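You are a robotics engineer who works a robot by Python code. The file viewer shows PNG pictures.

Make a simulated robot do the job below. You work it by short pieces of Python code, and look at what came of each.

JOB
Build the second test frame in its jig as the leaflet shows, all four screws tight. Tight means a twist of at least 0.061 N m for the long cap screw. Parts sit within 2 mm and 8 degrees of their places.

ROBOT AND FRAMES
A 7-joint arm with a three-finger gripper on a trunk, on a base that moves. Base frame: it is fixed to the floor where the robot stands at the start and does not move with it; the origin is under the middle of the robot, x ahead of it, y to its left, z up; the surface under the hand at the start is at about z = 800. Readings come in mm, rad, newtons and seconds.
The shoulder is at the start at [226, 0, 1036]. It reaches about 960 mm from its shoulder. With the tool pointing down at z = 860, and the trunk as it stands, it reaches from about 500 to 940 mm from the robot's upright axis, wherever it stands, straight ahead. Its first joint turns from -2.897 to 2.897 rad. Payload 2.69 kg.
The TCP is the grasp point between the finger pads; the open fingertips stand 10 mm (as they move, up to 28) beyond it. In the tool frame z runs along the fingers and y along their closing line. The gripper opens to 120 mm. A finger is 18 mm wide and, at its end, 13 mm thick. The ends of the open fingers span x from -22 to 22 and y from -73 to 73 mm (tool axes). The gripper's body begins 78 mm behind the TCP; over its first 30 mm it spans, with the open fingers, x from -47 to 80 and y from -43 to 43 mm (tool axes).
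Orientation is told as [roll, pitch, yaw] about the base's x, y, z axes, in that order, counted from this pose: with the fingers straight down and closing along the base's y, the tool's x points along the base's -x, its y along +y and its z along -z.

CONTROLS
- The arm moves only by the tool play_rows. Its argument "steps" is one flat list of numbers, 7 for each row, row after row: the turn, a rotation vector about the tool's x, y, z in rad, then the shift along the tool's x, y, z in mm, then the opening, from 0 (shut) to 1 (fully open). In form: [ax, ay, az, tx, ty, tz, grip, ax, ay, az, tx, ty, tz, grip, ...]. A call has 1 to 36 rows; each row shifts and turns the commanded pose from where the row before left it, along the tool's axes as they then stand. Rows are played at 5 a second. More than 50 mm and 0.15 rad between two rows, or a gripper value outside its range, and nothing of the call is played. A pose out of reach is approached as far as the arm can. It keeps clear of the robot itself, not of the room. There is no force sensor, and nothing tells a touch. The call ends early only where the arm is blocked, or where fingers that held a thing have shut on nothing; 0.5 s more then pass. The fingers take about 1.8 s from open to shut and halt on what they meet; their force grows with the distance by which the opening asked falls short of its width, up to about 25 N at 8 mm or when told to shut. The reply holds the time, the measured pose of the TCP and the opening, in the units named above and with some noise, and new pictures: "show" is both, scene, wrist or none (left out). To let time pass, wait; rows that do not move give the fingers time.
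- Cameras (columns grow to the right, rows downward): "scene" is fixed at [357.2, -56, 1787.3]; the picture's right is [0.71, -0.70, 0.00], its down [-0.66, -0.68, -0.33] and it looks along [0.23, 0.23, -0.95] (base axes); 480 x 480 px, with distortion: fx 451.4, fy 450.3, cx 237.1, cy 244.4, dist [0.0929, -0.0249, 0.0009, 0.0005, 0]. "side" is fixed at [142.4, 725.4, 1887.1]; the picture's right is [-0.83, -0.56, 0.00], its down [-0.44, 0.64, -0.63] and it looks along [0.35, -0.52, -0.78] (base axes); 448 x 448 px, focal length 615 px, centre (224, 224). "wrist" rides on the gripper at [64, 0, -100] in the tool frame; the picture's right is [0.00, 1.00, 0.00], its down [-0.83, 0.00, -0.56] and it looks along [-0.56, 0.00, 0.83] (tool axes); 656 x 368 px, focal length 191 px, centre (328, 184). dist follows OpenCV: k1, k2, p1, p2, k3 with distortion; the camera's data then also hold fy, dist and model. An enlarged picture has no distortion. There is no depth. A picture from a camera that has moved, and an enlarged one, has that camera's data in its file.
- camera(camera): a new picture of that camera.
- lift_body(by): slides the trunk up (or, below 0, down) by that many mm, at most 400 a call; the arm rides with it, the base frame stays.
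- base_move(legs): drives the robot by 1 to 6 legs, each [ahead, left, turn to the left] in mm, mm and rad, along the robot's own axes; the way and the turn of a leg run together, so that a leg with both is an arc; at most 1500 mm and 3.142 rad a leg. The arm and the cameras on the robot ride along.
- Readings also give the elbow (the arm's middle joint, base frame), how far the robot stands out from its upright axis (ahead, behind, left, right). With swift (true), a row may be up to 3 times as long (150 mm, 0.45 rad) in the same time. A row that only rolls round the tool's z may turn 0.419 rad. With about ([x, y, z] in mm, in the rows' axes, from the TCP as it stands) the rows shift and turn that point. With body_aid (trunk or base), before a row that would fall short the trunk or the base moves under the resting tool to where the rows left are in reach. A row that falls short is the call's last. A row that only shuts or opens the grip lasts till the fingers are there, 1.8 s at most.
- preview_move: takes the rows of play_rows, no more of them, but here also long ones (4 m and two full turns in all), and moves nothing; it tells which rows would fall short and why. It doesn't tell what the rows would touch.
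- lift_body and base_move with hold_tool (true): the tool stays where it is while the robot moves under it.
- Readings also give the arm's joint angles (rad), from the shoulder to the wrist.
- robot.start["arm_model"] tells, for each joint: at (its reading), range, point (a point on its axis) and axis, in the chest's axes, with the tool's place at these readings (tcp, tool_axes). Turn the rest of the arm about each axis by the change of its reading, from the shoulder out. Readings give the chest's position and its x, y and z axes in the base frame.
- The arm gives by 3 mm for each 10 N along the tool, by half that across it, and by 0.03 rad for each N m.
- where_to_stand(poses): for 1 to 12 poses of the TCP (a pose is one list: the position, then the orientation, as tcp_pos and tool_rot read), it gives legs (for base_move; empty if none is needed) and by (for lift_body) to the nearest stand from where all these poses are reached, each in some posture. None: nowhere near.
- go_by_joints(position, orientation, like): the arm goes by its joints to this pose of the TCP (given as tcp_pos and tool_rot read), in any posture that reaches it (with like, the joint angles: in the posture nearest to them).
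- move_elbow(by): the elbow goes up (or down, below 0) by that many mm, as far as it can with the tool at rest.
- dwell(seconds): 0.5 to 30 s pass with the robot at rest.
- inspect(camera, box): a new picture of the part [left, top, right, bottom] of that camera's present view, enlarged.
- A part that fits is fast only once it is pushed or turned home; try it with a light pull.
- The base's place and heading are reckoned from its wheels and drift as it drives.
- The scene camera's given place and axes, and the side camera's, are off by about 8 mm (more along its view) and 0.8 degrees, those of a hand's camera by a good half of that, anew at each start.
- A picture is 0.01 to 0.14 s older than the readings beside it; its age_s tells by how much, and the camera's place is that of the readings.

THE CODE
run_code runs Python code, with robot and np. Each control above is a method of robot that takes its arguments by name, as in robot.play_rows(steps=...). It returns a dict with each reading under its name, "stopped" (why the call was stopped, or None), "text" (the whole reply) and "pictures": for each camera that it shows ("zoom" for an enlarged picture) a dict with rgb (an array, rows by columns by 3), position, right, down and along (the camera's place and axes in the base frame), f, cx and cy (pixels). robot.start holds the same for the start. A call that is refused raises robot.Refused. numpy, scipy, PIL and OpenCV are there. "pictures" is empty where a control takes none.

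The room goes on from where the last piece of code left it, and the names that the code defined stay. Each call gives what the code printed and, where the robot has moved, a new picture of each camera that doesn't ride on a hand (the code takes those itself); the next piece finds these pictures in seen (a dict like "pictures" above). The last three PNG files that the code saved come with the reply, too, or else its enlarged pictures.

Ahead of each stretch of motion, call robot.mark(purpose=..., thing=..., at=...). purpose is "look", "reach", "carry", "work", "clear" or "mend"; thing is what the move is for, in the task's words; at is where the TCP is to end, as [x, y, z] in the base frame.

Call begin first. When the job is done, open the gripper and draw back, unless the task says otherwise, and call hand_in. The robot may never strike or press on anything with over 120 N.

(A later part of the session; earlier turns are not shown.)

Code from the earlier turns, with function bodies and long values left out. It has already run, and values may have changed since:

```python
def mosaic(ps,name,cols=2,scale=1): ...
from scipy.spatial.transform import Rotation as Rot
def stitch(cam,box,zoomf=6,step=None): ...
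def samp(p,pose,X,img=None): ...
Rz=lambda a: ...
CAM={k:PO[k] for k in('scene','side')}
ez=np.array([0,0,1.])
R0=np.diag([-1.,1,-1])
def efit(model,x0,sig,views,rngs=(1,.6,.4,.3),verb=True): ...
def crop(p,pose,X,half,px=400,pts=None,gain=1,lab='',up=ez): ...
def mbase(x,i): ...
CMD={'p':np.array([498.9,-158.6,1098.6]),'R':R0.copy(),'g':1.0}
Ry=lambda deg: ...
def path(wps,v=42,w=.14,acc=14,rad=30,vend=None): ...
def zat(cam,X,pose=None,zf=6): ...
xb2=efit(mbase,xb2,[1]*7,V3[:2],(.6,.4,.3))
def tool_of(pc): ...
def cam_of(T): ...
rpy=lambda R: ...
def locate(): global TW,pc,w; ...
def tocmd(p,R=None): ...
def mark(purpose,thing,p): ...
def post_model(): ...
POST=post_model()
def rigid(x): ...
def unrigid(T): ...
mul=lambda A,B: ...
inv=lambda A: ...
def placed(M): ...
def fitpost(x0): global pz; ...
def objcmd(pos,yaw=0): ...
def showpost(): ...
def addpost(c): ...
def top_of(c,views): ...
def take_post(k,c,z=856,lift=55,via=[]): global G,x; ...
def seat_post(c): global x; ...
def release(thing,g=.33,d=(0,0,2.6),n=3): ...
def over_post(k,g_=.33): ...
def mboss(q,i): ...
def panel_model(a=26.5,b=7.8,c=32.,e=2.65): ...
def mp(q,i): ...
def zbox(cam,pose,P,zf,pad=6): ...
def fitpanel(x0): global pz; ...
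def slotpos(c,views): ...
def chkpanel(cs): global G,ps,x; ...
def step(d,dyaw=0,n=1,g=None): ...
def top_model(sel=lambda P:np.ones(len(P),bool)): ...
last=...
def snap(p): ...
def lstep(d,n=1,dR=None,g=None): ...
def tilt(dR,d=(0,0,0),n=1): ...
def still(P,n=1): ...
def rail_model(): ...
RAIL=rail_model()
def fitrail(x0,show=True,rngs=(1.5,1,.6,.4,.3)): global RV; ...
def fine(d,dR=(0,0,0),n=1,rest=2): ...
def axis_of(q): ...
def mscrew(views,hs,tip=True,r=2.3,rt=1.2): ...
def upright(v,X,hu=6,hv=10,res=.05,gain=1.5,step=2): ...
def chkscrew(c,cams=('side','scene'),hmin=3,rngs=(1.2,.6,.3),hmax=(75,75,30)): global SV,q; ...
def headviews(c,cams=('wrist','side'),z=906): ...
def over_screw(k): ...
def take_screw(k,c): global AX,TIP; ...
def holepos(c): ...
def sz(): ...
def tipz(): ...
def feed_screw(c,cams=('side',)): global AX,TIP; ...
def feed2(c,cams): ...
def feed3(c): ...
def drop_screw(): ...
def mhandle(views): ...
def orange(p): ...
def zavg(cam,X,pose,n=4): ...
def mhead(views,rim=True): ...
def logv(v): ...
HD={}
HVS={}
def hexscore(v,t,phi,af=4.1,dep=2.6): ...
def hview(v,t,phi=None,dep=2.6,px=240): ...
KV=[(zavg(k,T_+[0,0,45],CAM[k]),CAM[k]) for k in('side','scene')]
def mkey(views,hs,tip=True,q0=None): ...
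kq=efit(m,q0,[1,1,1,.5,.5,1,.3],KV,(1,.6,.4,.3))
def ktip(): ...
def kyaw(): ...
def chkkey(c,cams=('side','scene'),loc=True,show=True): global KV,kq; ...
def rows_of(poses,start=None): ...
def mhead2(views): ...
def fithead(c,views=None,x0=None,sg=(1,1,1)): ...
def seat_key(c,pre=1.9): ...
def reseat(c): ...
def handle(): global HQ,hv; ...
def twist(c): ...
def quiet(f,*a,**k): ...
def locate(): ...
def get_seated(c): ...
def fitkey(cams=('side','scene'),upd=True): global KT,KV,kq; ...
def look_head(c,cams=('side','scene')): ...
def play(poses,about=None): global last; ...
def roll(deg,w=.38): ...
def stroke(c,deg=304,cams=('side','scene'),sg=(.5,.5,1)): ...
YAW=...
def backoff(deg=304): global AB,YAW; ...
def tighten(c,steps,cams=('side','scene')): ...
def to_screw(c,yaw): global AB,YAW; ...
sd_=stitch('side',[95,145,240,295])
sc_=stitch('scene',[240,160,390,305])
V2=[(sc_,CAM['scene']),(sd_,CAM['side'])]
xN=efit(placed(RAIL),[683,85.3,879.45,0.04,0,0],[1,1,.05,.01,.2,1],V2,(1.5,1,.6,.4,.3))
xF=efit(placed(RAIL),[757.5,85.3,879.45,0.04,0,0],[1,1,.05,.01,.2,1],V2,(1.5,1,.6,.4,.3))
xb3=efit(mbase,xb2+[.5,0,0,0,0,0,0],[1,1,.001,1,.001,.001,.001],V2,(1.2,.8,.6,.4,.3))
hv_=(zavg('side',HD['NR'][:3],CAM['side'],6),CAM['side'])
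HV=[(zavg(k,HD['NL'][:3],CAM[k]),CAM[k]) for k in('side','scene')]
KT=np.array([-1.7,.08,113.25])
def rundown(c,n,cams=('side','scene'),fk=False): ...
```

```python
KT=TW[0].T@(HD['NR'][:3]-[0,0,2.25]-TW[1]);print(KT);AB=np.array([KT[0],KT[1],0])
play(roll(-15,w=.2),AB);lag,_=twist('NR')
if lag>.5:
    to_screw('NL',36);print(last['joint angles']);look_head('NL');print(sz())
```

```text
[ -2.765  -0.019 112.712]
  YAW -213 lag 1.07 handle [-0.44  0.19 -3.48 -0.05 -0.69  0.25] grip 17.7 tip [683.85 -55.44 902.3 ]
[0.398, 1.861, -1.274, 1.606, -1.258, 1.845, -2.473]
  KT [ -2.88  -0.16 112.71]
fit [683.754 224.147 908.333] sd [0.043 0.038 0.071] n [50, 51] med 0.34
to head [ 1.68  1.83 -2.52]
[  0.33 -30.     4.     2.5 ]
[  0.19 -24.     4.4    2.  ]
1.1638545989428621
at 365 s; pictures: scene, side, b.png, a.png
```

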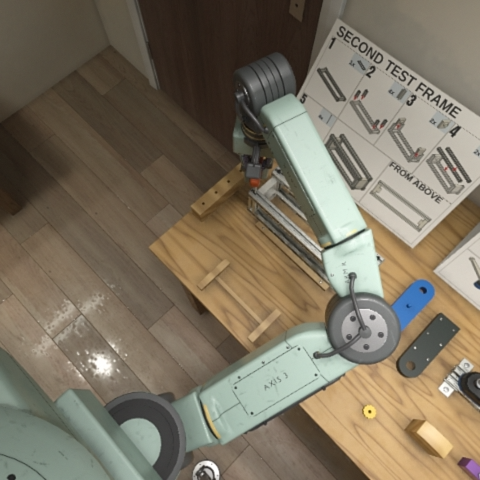

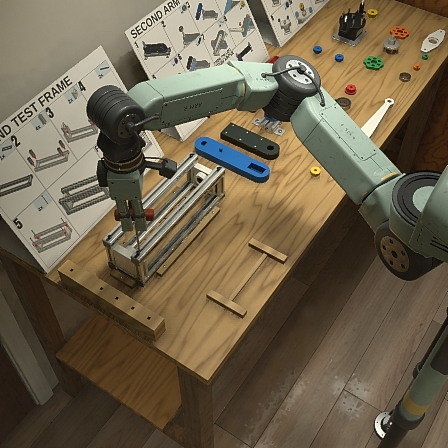

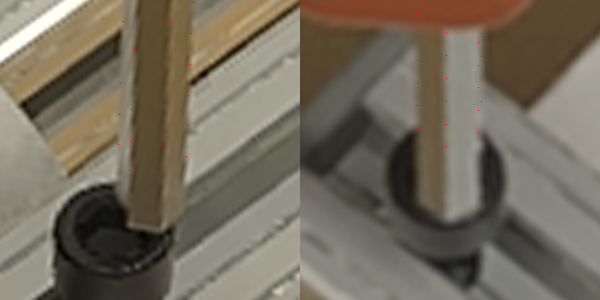

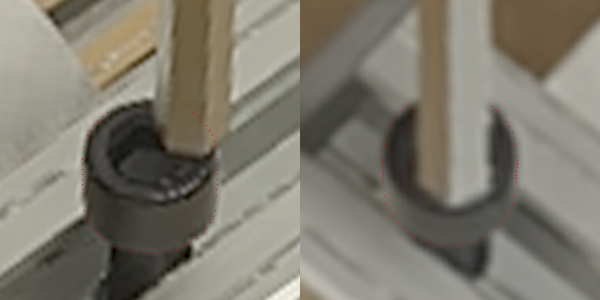

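```python
SZ0=sz()
def backoff(deg=304):
    global YAW,AB,SZ0
    AB=np.array([KT[0],KT[1],0])
    p0=CMD['p'].copy();y0=YAW;up=np.clip(sz()-SZ0,0,2.5)+2.2+2.8;c=p0+Ry(y0)@AB
    P=[(c+[0,0,up*u]-Ry(y0+a)@AB,Ry(y0+a),0) for u,a in((.55,2),(1,4))]
    CMD['p']=P[-1][0];YAW=y0+4;P+=roll(deg-4,w=.41);CMD['p']=p0
    play(P,AB);locate();SZ0=sz()
def reseat(c):
    e=HD[c][:3]-ktip();up=max(0,sz()-SZ0)+1.2;mark('mend','hex key',CMD['p'])
    p0=CMD['p']+[0,0,up];play([(p0,CMD['R'],0),(p0+np.r_[e[:2],0],CMD['R'],0),(p0+np.r_[e[:2],0],CMD['R'],0)]);locate();fitkey()
    mark('work','long cap screw',CMD['p']-[0,0,5]);return seat_key(c)
AB=np.array([KT[0],KT[1],0]);HD['NL'][:2]+=[.05,.25]
mark('work','long cap screw',CMD['p']-[0,0,7])
get_seated('NL')
play([(CMD['p']+np.r_[np.array([684.0,225.1])-ktip()[:2],0],CMD['R'],0)]);HD['NL'][:2]=[683.95,224.8]
stroke('NL',304)
```

```text
hover error [ 1.73  2.08 -2.52]
  seated [0.14 0.1  2.01] sz 3.25
NL t 370.3 j7 2.766 sank 0.75 head [683.77 224.09 907.58] key [-0.84  0.17  2.09] lag -0.11
at 370 s; pictures: scene, side, a.png
```

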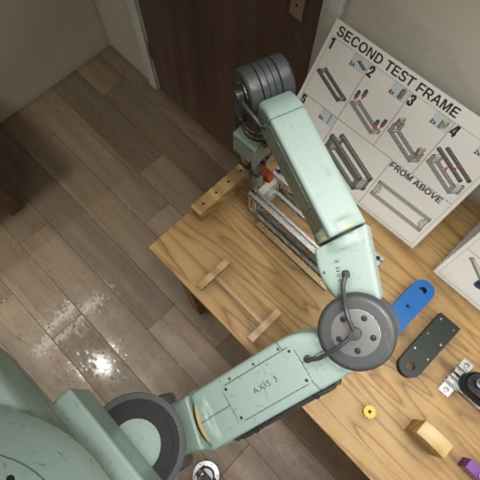

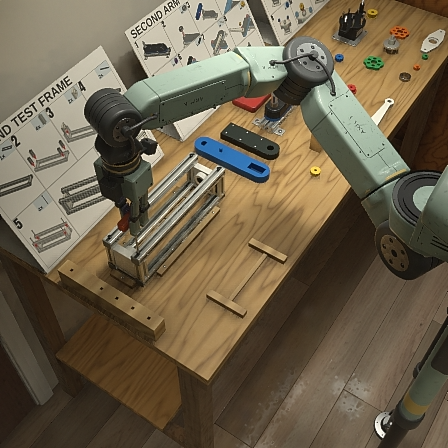

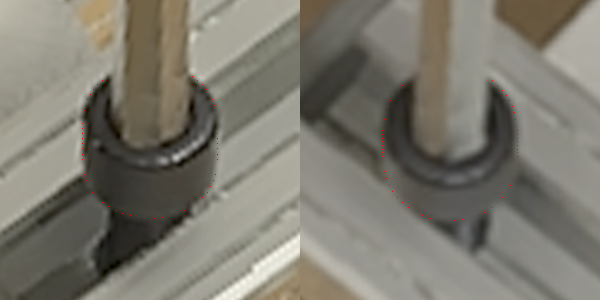

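```python
if rundown('NL',5,fk=True):
    twist('NL');backoff(124);fitkey();get_seated('NL');tighten('NL',(44,20,15,15,15))
```

```text
KT [ -2.76   0.48 112.72]
  hover error [ 0.72 -2.06 -3.72]
  seated [ 0.11 -0.09  2.12] sz 3.94
NL t 378.6 j7 2.744 sank 0.66 head [683.9  224.41 906.92] key [0.28 0.62 2.16] lag 0.24
  tip z 904.76
  KT [ -3.54   0.36 112.72]
  hover error [ 0.35  0.04 -2.67]
  seated [0.81 0.1  2.21] sz 3.68
NL t 386.7 j7 2.77 sank 0.59 head [683.89 224.41 906.34] key [-0.07  0.76  2.27] lag -0.1
  tip z 904.07
  KT [ -2.6    0.52 112.72]
  hover error [ 0.88  0.62 -2.75]
  seated [0.8  0.39 2.3 ] sz 3.64
NL t 395.2 j7 2.752 sank 0.68 head [683.91 224.43 905.66] key [-0.49  1.41  2.32] lag -0.11
  tip z 903.34
  KT [ -2.46   0.64 112.72]
  hover error [-0.54  0.03 -2.67]
  seated [1.08 1.03 2.35] sz 3.59
NL t 403.6 j7 2.765 sank 0.75 head [683.91 224.41 904.91] key [-0.11  1.46  2.26] lag 0.32
  tip z 902.65
  KT [ -2.46   0.51 112.72]
  hover error [-0.05 -0.04 -2.42]
  seated [ 0.25 -0.41 -0.67] sz 6.25
  KT [ -2.37   0.44 112.72]
  hover error [-0.32  0.66 -2.65]
  seated [-0.33  0.6  -0.61] sz 7.01
  KT [ -2.49   0.36 112.72]
  hover error [ 0.14 -0.34 -3.16]
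  seated [ 0.11 -0.44 -0.59] sz 7.53
key tip [683.8  224.85 905.5 ] yaw 36.0 to head [ 0.11 -0.44 -0.59] sz 7.53
Traceback (most recent call last):
  File "code110", line 2, in <module>
    if rundown('NL',5,fk=True):
       ~~~~~~~^^^^^^^^^^^^^^^^
  File "code107", line 7, in rundown
    get_seated(c);stroke(c,cams=cams);print('  tip z',ktip()[2].round(2))
    ~~~~~~~~~~^^^
  File "code94", line 20, in get_seated
    chkkey(c,loc=False);raise RuntimeError('key not seated')
                        ^^^^^^^^^^^^^^^^^^^^^^^^^^^^^^^^^^^^
RuntimeError: key not seated
at 411 s; pictures: scene, side, b.png, a.png
```

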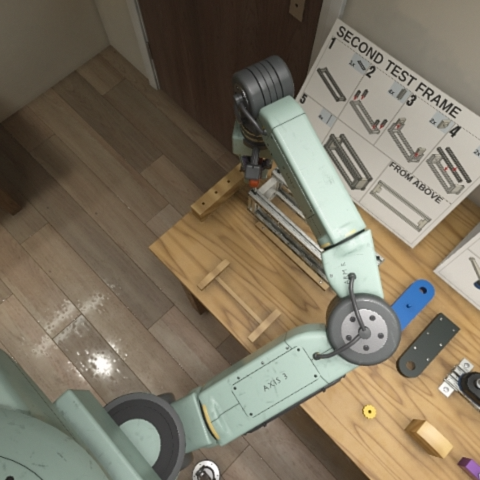

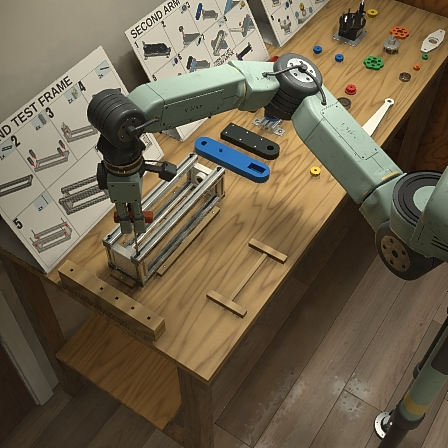

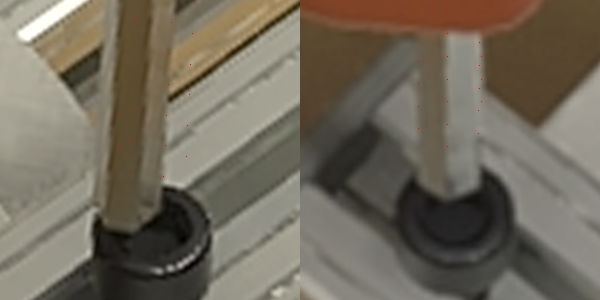

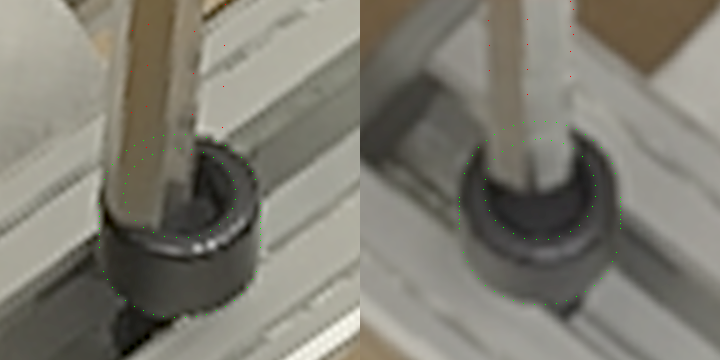

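```python
KT=np.array([-4.0,.3,112.7]);e=HD['NL'][:3]-ktip();print(e);mark('mend','hex key',CMD['p']+[0,0,7])
p0=CMD['p']+[0,0,7];play([(p0,CMD['R'],0),(p0+np.r_[e[:2],0],CMD['R'],0),(p0+np.r_[e[:2],0],CMD['R'],0)]);locate();SZ0=sz()
def fitkey(cams=('side','scene')):
    global KT,KV,kq
    KV=[(zavg(k,ktip()+[0,0,40],CAM[k],2),CAM[k]) for k in cams];best=None
    for dx in np.arange(-1.5,1.51,.1):
        k=KT+[dx,0,0];k[1]=.3;q0=unrigid((TW[0]@R0,TW[1]+TW[0]@k));a=TW[0]@(np.array([.3,.16,4])-k);a/=np.linalg.norm(a);q0[3:5]=-np.degrees(a[1]),np.degrees(a[0])
        m=mkey(KV,[(6,70),(12,40)],tip=False,q0=q0);P=m(q0,0)[0];d=P.mean(0)-KV[0][1][1];s=np.cross(d,ez);s/=np.linalg.norm(s)
        sc=np.sqrt(np.abs(samp(*KV[0],P+.2*s)-samp(*KV[0],P-.2*s))).mean()
        if best is None or sc>best[0]: best=(sc,q0,m)
    _,q0,m=best;kq=efit(m,q0,[.3,.3,.001,.1,.1,.01],KV,(.4,.3),verb=False);KT=TW[0].T@(kq[:3]-TW[1]);print('  KT',KT.round(2))
    mosaic([crop(*v,kq[:3]+[0,0,10],12,400,m(kq,i)[0],1.2) for i,v in enumerate(KV)],'b.png',2)
fitkey();print(HD['NL'][:3]-ktip(),handle(),last['grip_width'])
```

```text
[-1.143 -1.281 -0.619]
  KT [ -4.12   0.47 112.7 ]
[-0.324  0.217 -1.572] [-0.329  0.126 -3.488 -0.077 -0.829  0.105] 17.7
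at 412 s; pictures: scene, side, b.png
```

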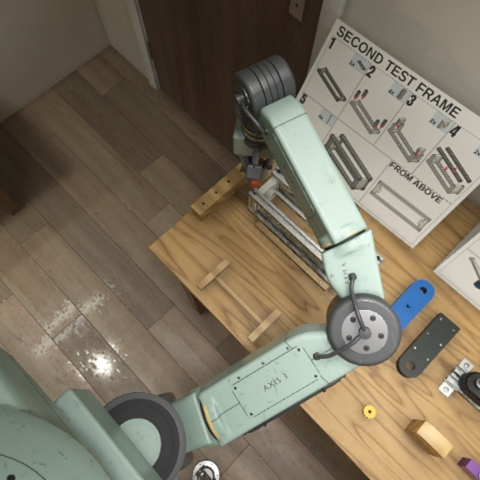

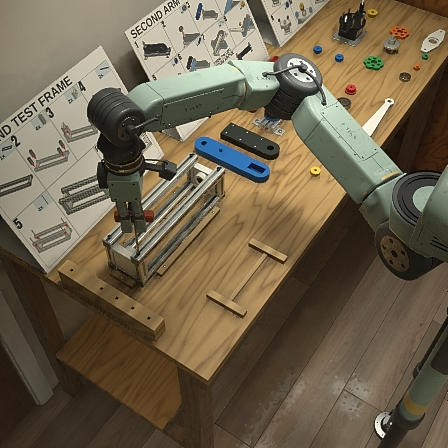

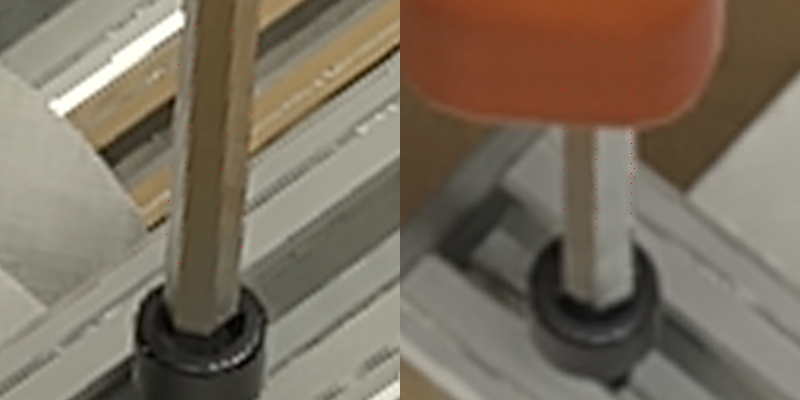

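```python
AB=np.array([KT[0],KT[1],0]);mark('work','long cap screw',CMD['p']-[0,0,5])
if seat_key('NL',pre=1.6):
    stroke('NL');twist('NL');backoff(124);fitkey()
    if seat_key('NL',pre=1.6): tighten('NL',(49,20,15,15))
    else: chkkey('NL',loc=False)
else: chkkey('NL',loc=False)
```

```text
hover error [-0.32  0.22 -1.57]
  seated [-0.18 -0.07  2.24] sz 3.07
NL t 416.4 j7 2.751 sank 0.56 head [683.91 224.43 904.35] key [-0.27  0.32  2.37] lag 0.18
  YAW -268 lag 0.19 handle [-0.46  0.08 -3.23 -0.1  -1.29  0.01] grip 17.7 tip [684.2  224.13 901.97]
  KT [ -4.56   0.58 112.7 ]
  hover error [-1.34 -0.47 -3.5 ]
  seated [ 0.09 -0.16  2.36] sz 3.84
  YAW -144 lag 0.07 handle [-0.38  0.09 -3.24 -0.07 -1.41  0.1 ] grip 17.7 tip [683.81 224.59 902.  ]
  YAW -193 lag 0.79 handle [-0.5   0.16 -3.13 -0.04 -1.54  0.13] grip 17.7 tip [683.94 224.56 901.86]
key tip [683.94 224.56 901.86] yaw 167.8 to head [-0.03 -0.14  2.48] sz 3.72
fit [683.913 224.432 904.306] sd [0.04  0.033 0.089] n [55, 49] med 0.31
at 421 s; pictures: scene, side, b.png, a.png
```

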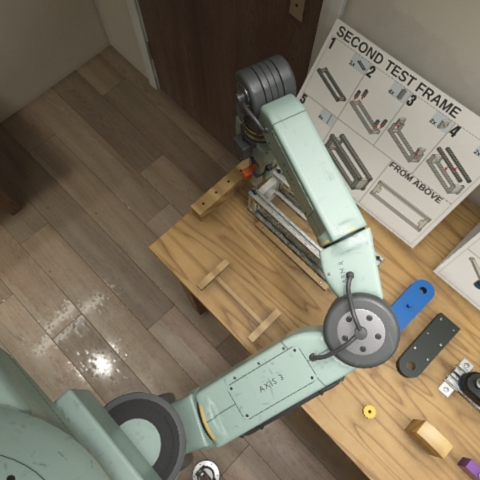

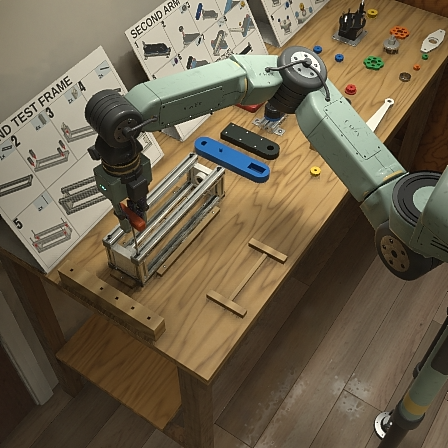

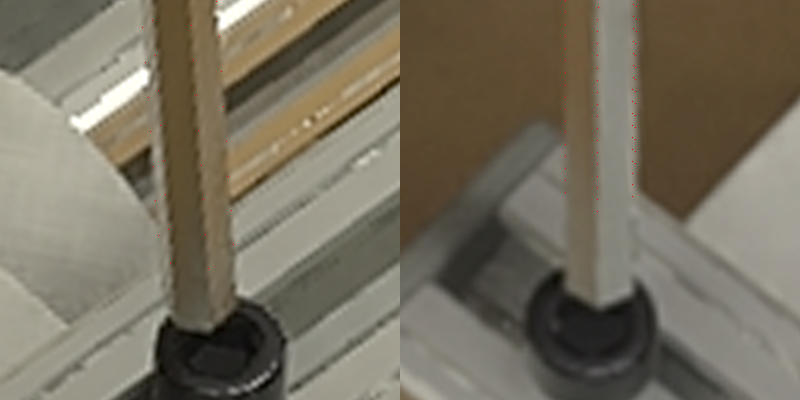

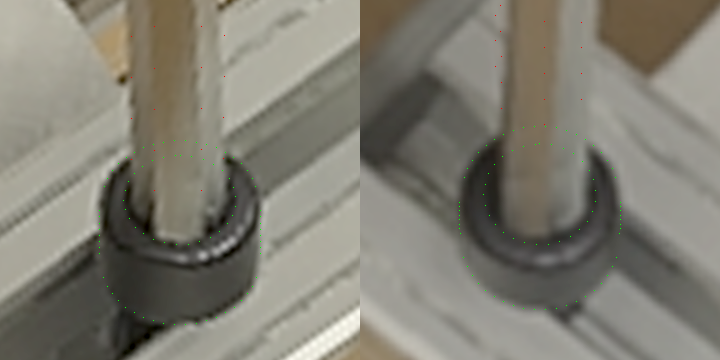

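```python
play(roll(-18,w=.2),AB);lag,_=twist('NL');assert lag>.5
p0=CMD['p'].copy();mark('clear','hex key',p0+[0,0,9]);st=TW[1]-CMD['p'];st[2]=SZ0
c0=p0+Ry(YAW)@AB;play([(c0+[0,0,z]-Ry(YAW+a)@AB,Ry(YAW+a),0) for z,a in((1,3),(4,4),(9,4))]);YAW+=4
a=R0@(np.array([.3,.16,4])-KT);a/=np.linalg.norm(a);Rk=Rot.from_rotvec(np.cross(a,ez)).as_matrix()@R0;print(rpy(Rk))
KH=np.array([800.,304.8,847.2]);p=KH+[0,0,8]-Rk@KT-st;mark('carry','hex key',p-[0,0,47])
A_=CMD['p']+[0,0,16];B_=np.r_[p[:2],A_[2]-5]
play(still(path([(A_,None,0),(A_+(B_-A_)*.4,Ry(YAW*.68),0),(A_+(B_-A_)*.8,Ry(YAW*.36),0),(B_,Rz(np.radians(-25))@Rk,0),(p+[0,0,14],Rk,0),(p,Rk,0)],vend=8,rad=12,v=38,acc=12,w=.147),1));YAW=0
locate();fitkey();print(KH-ktip(),rpy(TW[0]),kq)
```

```text
YAW -211 lag 0.79 handle [-0.47  0.15 -3.16 -0.02 -1.46  0.46] grip 17.7 tip [683.75 224.56 901.99]
[-0.22   2.56   0.005]
  KT [ -4.24   0.31 112.7 ]
[ 1.313 -0.123 -8.258] [-0.262  2.678 -0.001] [798.687 304.923 855.458  -0.142   0.26   -0.001]
at 429 s; pictures: scene, side, b.png
```

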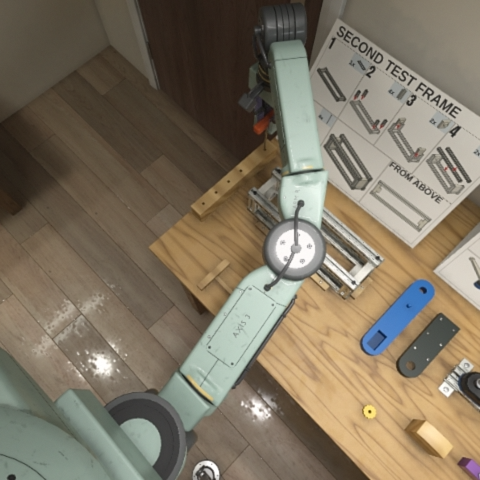

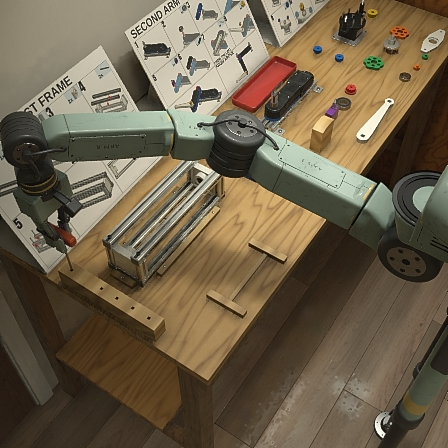

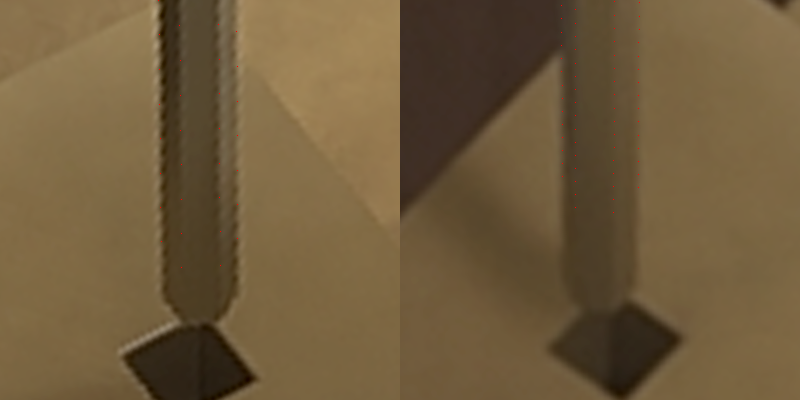

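```python
SZ0=sz();p0=CMD['p']+[1.25,-.1,0];play([(p0-[0,0,d],CMD['R'],0) for d in(1,4,7,10.5)]);locate();print(KH-ktip(),sz()-SZ0)
if ktip()[2]<846.2:
    play(path([(CMD['p']+[-.2,0,807.0-ktip()[2]],None,0)],v=12,acc=5,vend=3));locate();print(ktip(),sz()-SZ0)
mosaic([crop(zat(k,KH),CAM[k],KH+[0,0,20],35,350) for k in CAM],'a.png',2)
```

```text
[0.63  0.327 2.295] -0.05112408617458186
[799.304 304.663 807.913] 0.8620165107330422
at 432 s; pictures: scene, side, a.png
```

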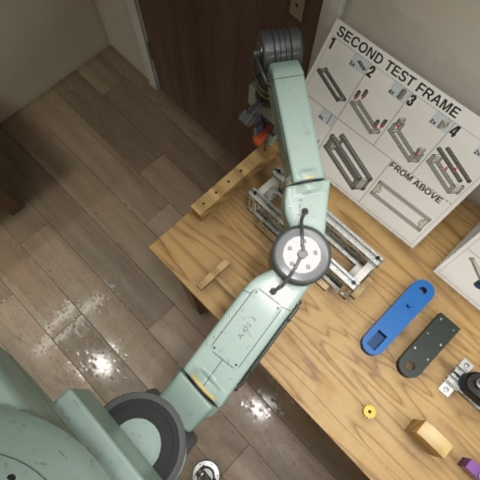

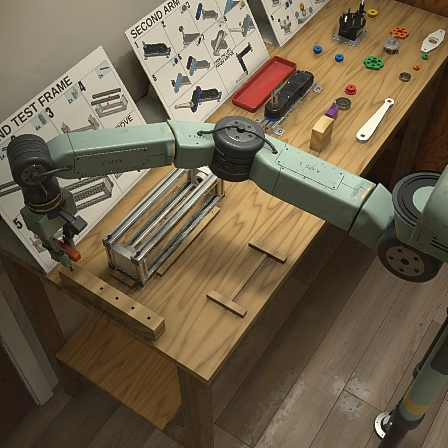

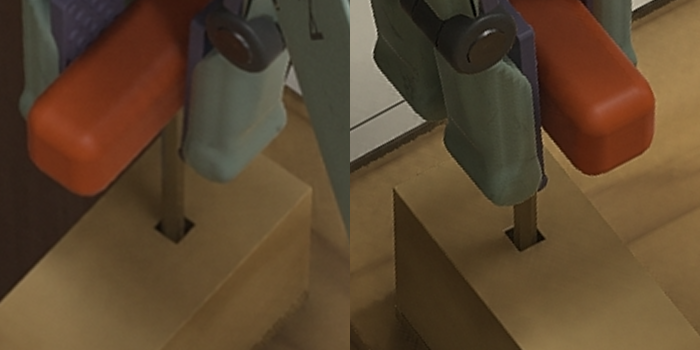

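```python
end=np.array([530,-110,1070.]);mark('clear','hex key',end)
play([(CMD['p']+[0,0,.5],CMD['R'],.33)]+[(CMD['p']+[0,0,.5],CMD['R'],.33)]*2)
play(path([(CMD['p']+[0,0,75],None,.36),(end,Ry(0),1.)],rad=22));locate()
sd_=stitch('side',[40,140,240,300]);sc_=stitch('scene',[235,110,395,305]);V2=[(sc_,CAM['scene']),(sd_,CAM['side'])]
xb3=efit(mbase,xb3,[1,1,.001,1,.001,.001,.001],V2,(1.2,.8,.6,.4,.3))
xN=efit(placed(RAIL),xN,[1,1,.3,.1,.2,1],V2,(1.5,1,.6,.4,.3))
xF=efit(placed(RAIL),xF,[1,1,.3,.1,.2,1],V2,(1.5,1,.6,.4,.3))
Rb=Rz(np.radians(xb3[3]));NOM={c:xb3[:3]+Rb@[37.2*(1 if c[0]=='F' else -1),140*(1 if c[1]=='L' else -1),0] for c in HD}
for c in HD:
    h=quiet(fithead,c,V2);R,t=rigid(xF if c[0]=='F' else xN);r_=t+R[:,1]*140*(1 if c[1]=='L' else -1)
    M=POST;keep=(M[0][:,2]<40)&(M[1][:,2]>.9);xp=efit(placed((M[0][keep],M[1][keep])),np.r_[NOM[c],0,0,0],[1,1,.01,.05,.05,.5],V2,(1.2,.8,.5,.3),verb=False)
    print(c,'head',(h-NOM[c]).round(2),'rail',(r_-NOM[c]).round(2),'post',(xp[:3]-NOM[c]).round(2))
mosaic([crop(*v,[735,115,860],190,700) for v in V2],'a.png',2)
mosaic([crop(*v,[721,y,865],65,400) for v in V2 for y in(225,-55)],'b.png',4)
```

```text
fit [721.169  84.874 822.201  -0.032  37.193 149.967   3.608] sd [0.017 0.048 0.001 0.014 0.001 0.001 0.001] n [177, 163] med 0.37
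fit [683.921  85.11  879.332   0.027  -0.313  -0.24 ] sd [0.065 0.037 0.065 0.021 0.168 0.014] n [223, 217] med 0.33
fit [757.874  84.343 879.208   0.025   0.164  -0.043] sd [0.064 0.031 0.054 0.022 0.165 0.015] n [225, 215] med 0.34
FL head [-0.15 -0.45 82.03] rail [-0.47 -0.51 57.07] post [ 0.11 -0.18 -0.  ]
NL head [-0.12 -0.49 82.15] rail [ 0.46  0.21 57.2 ] post [ 0.37 -0.08 -0.  ]
FR head [-0.3  -0.3  82.25] rail [-0.52 -0.51 56.95] post [-0.15 -0.4   0.  ]
NR head [-0.12 -0.39 82.05] rail [-0.56  0.22 57.06] post [-0.48  0.03  0.  ]
at 437 s; pictures: scene, side, a.png, b.png
```

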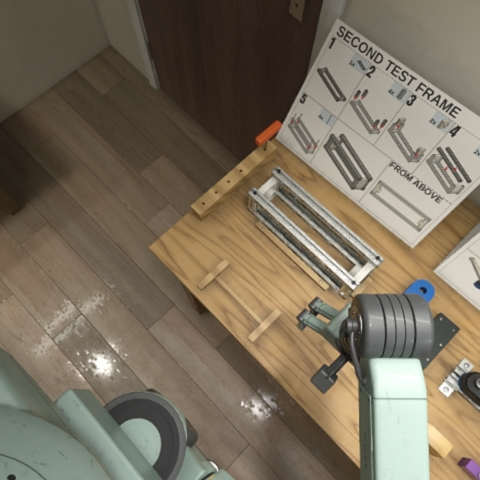

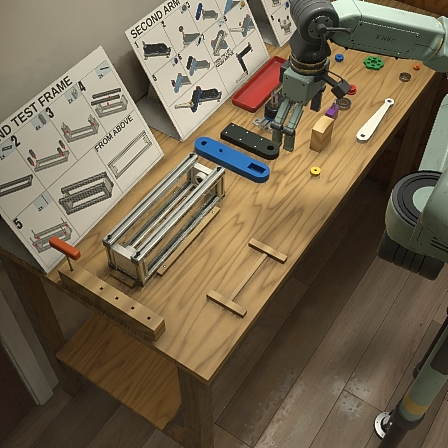

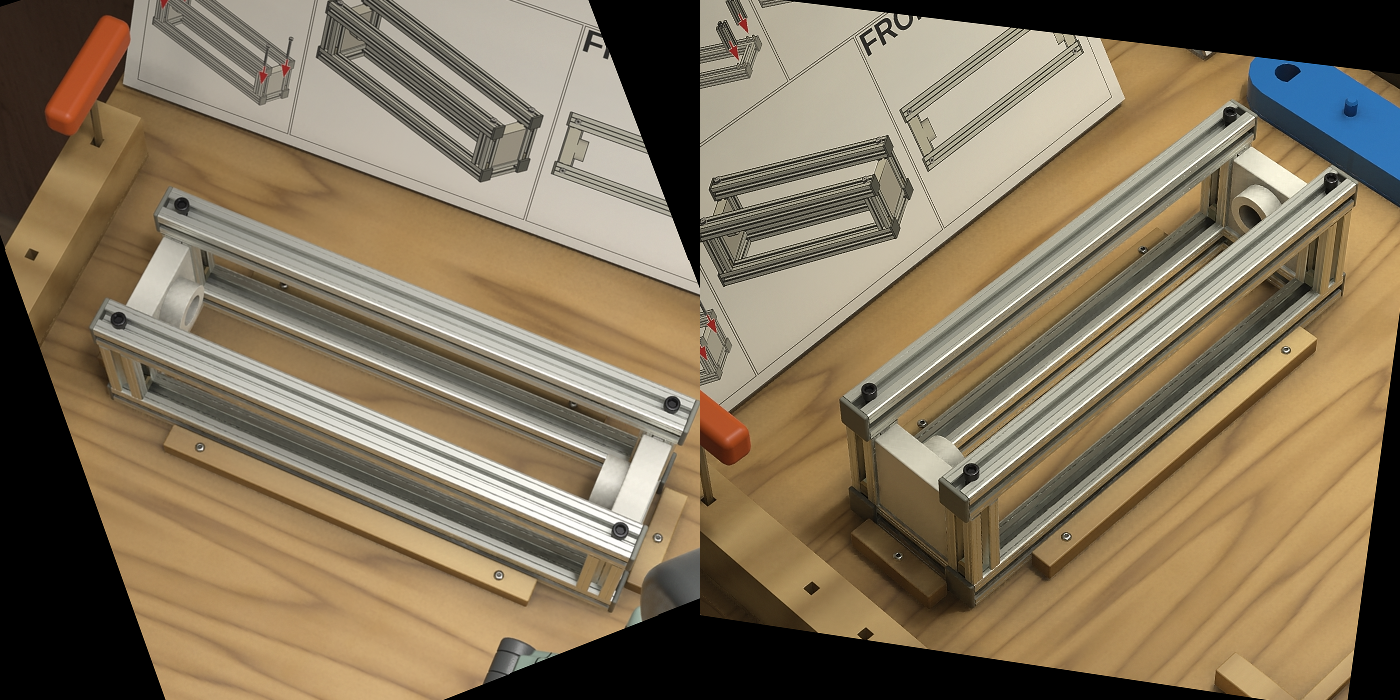

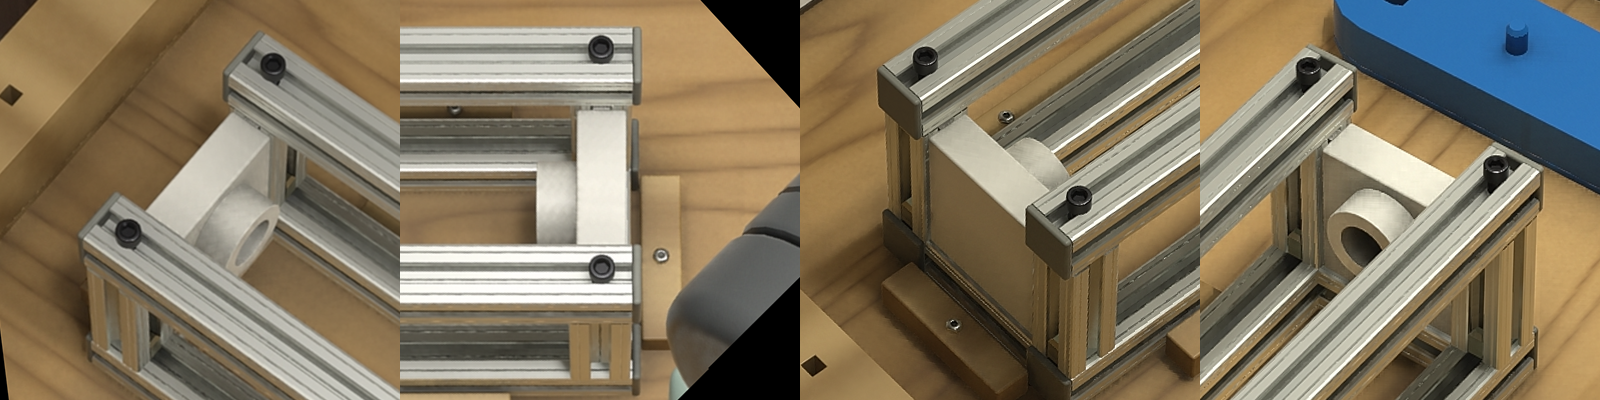

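Request:
hand_in()

```text
Handed in.
```

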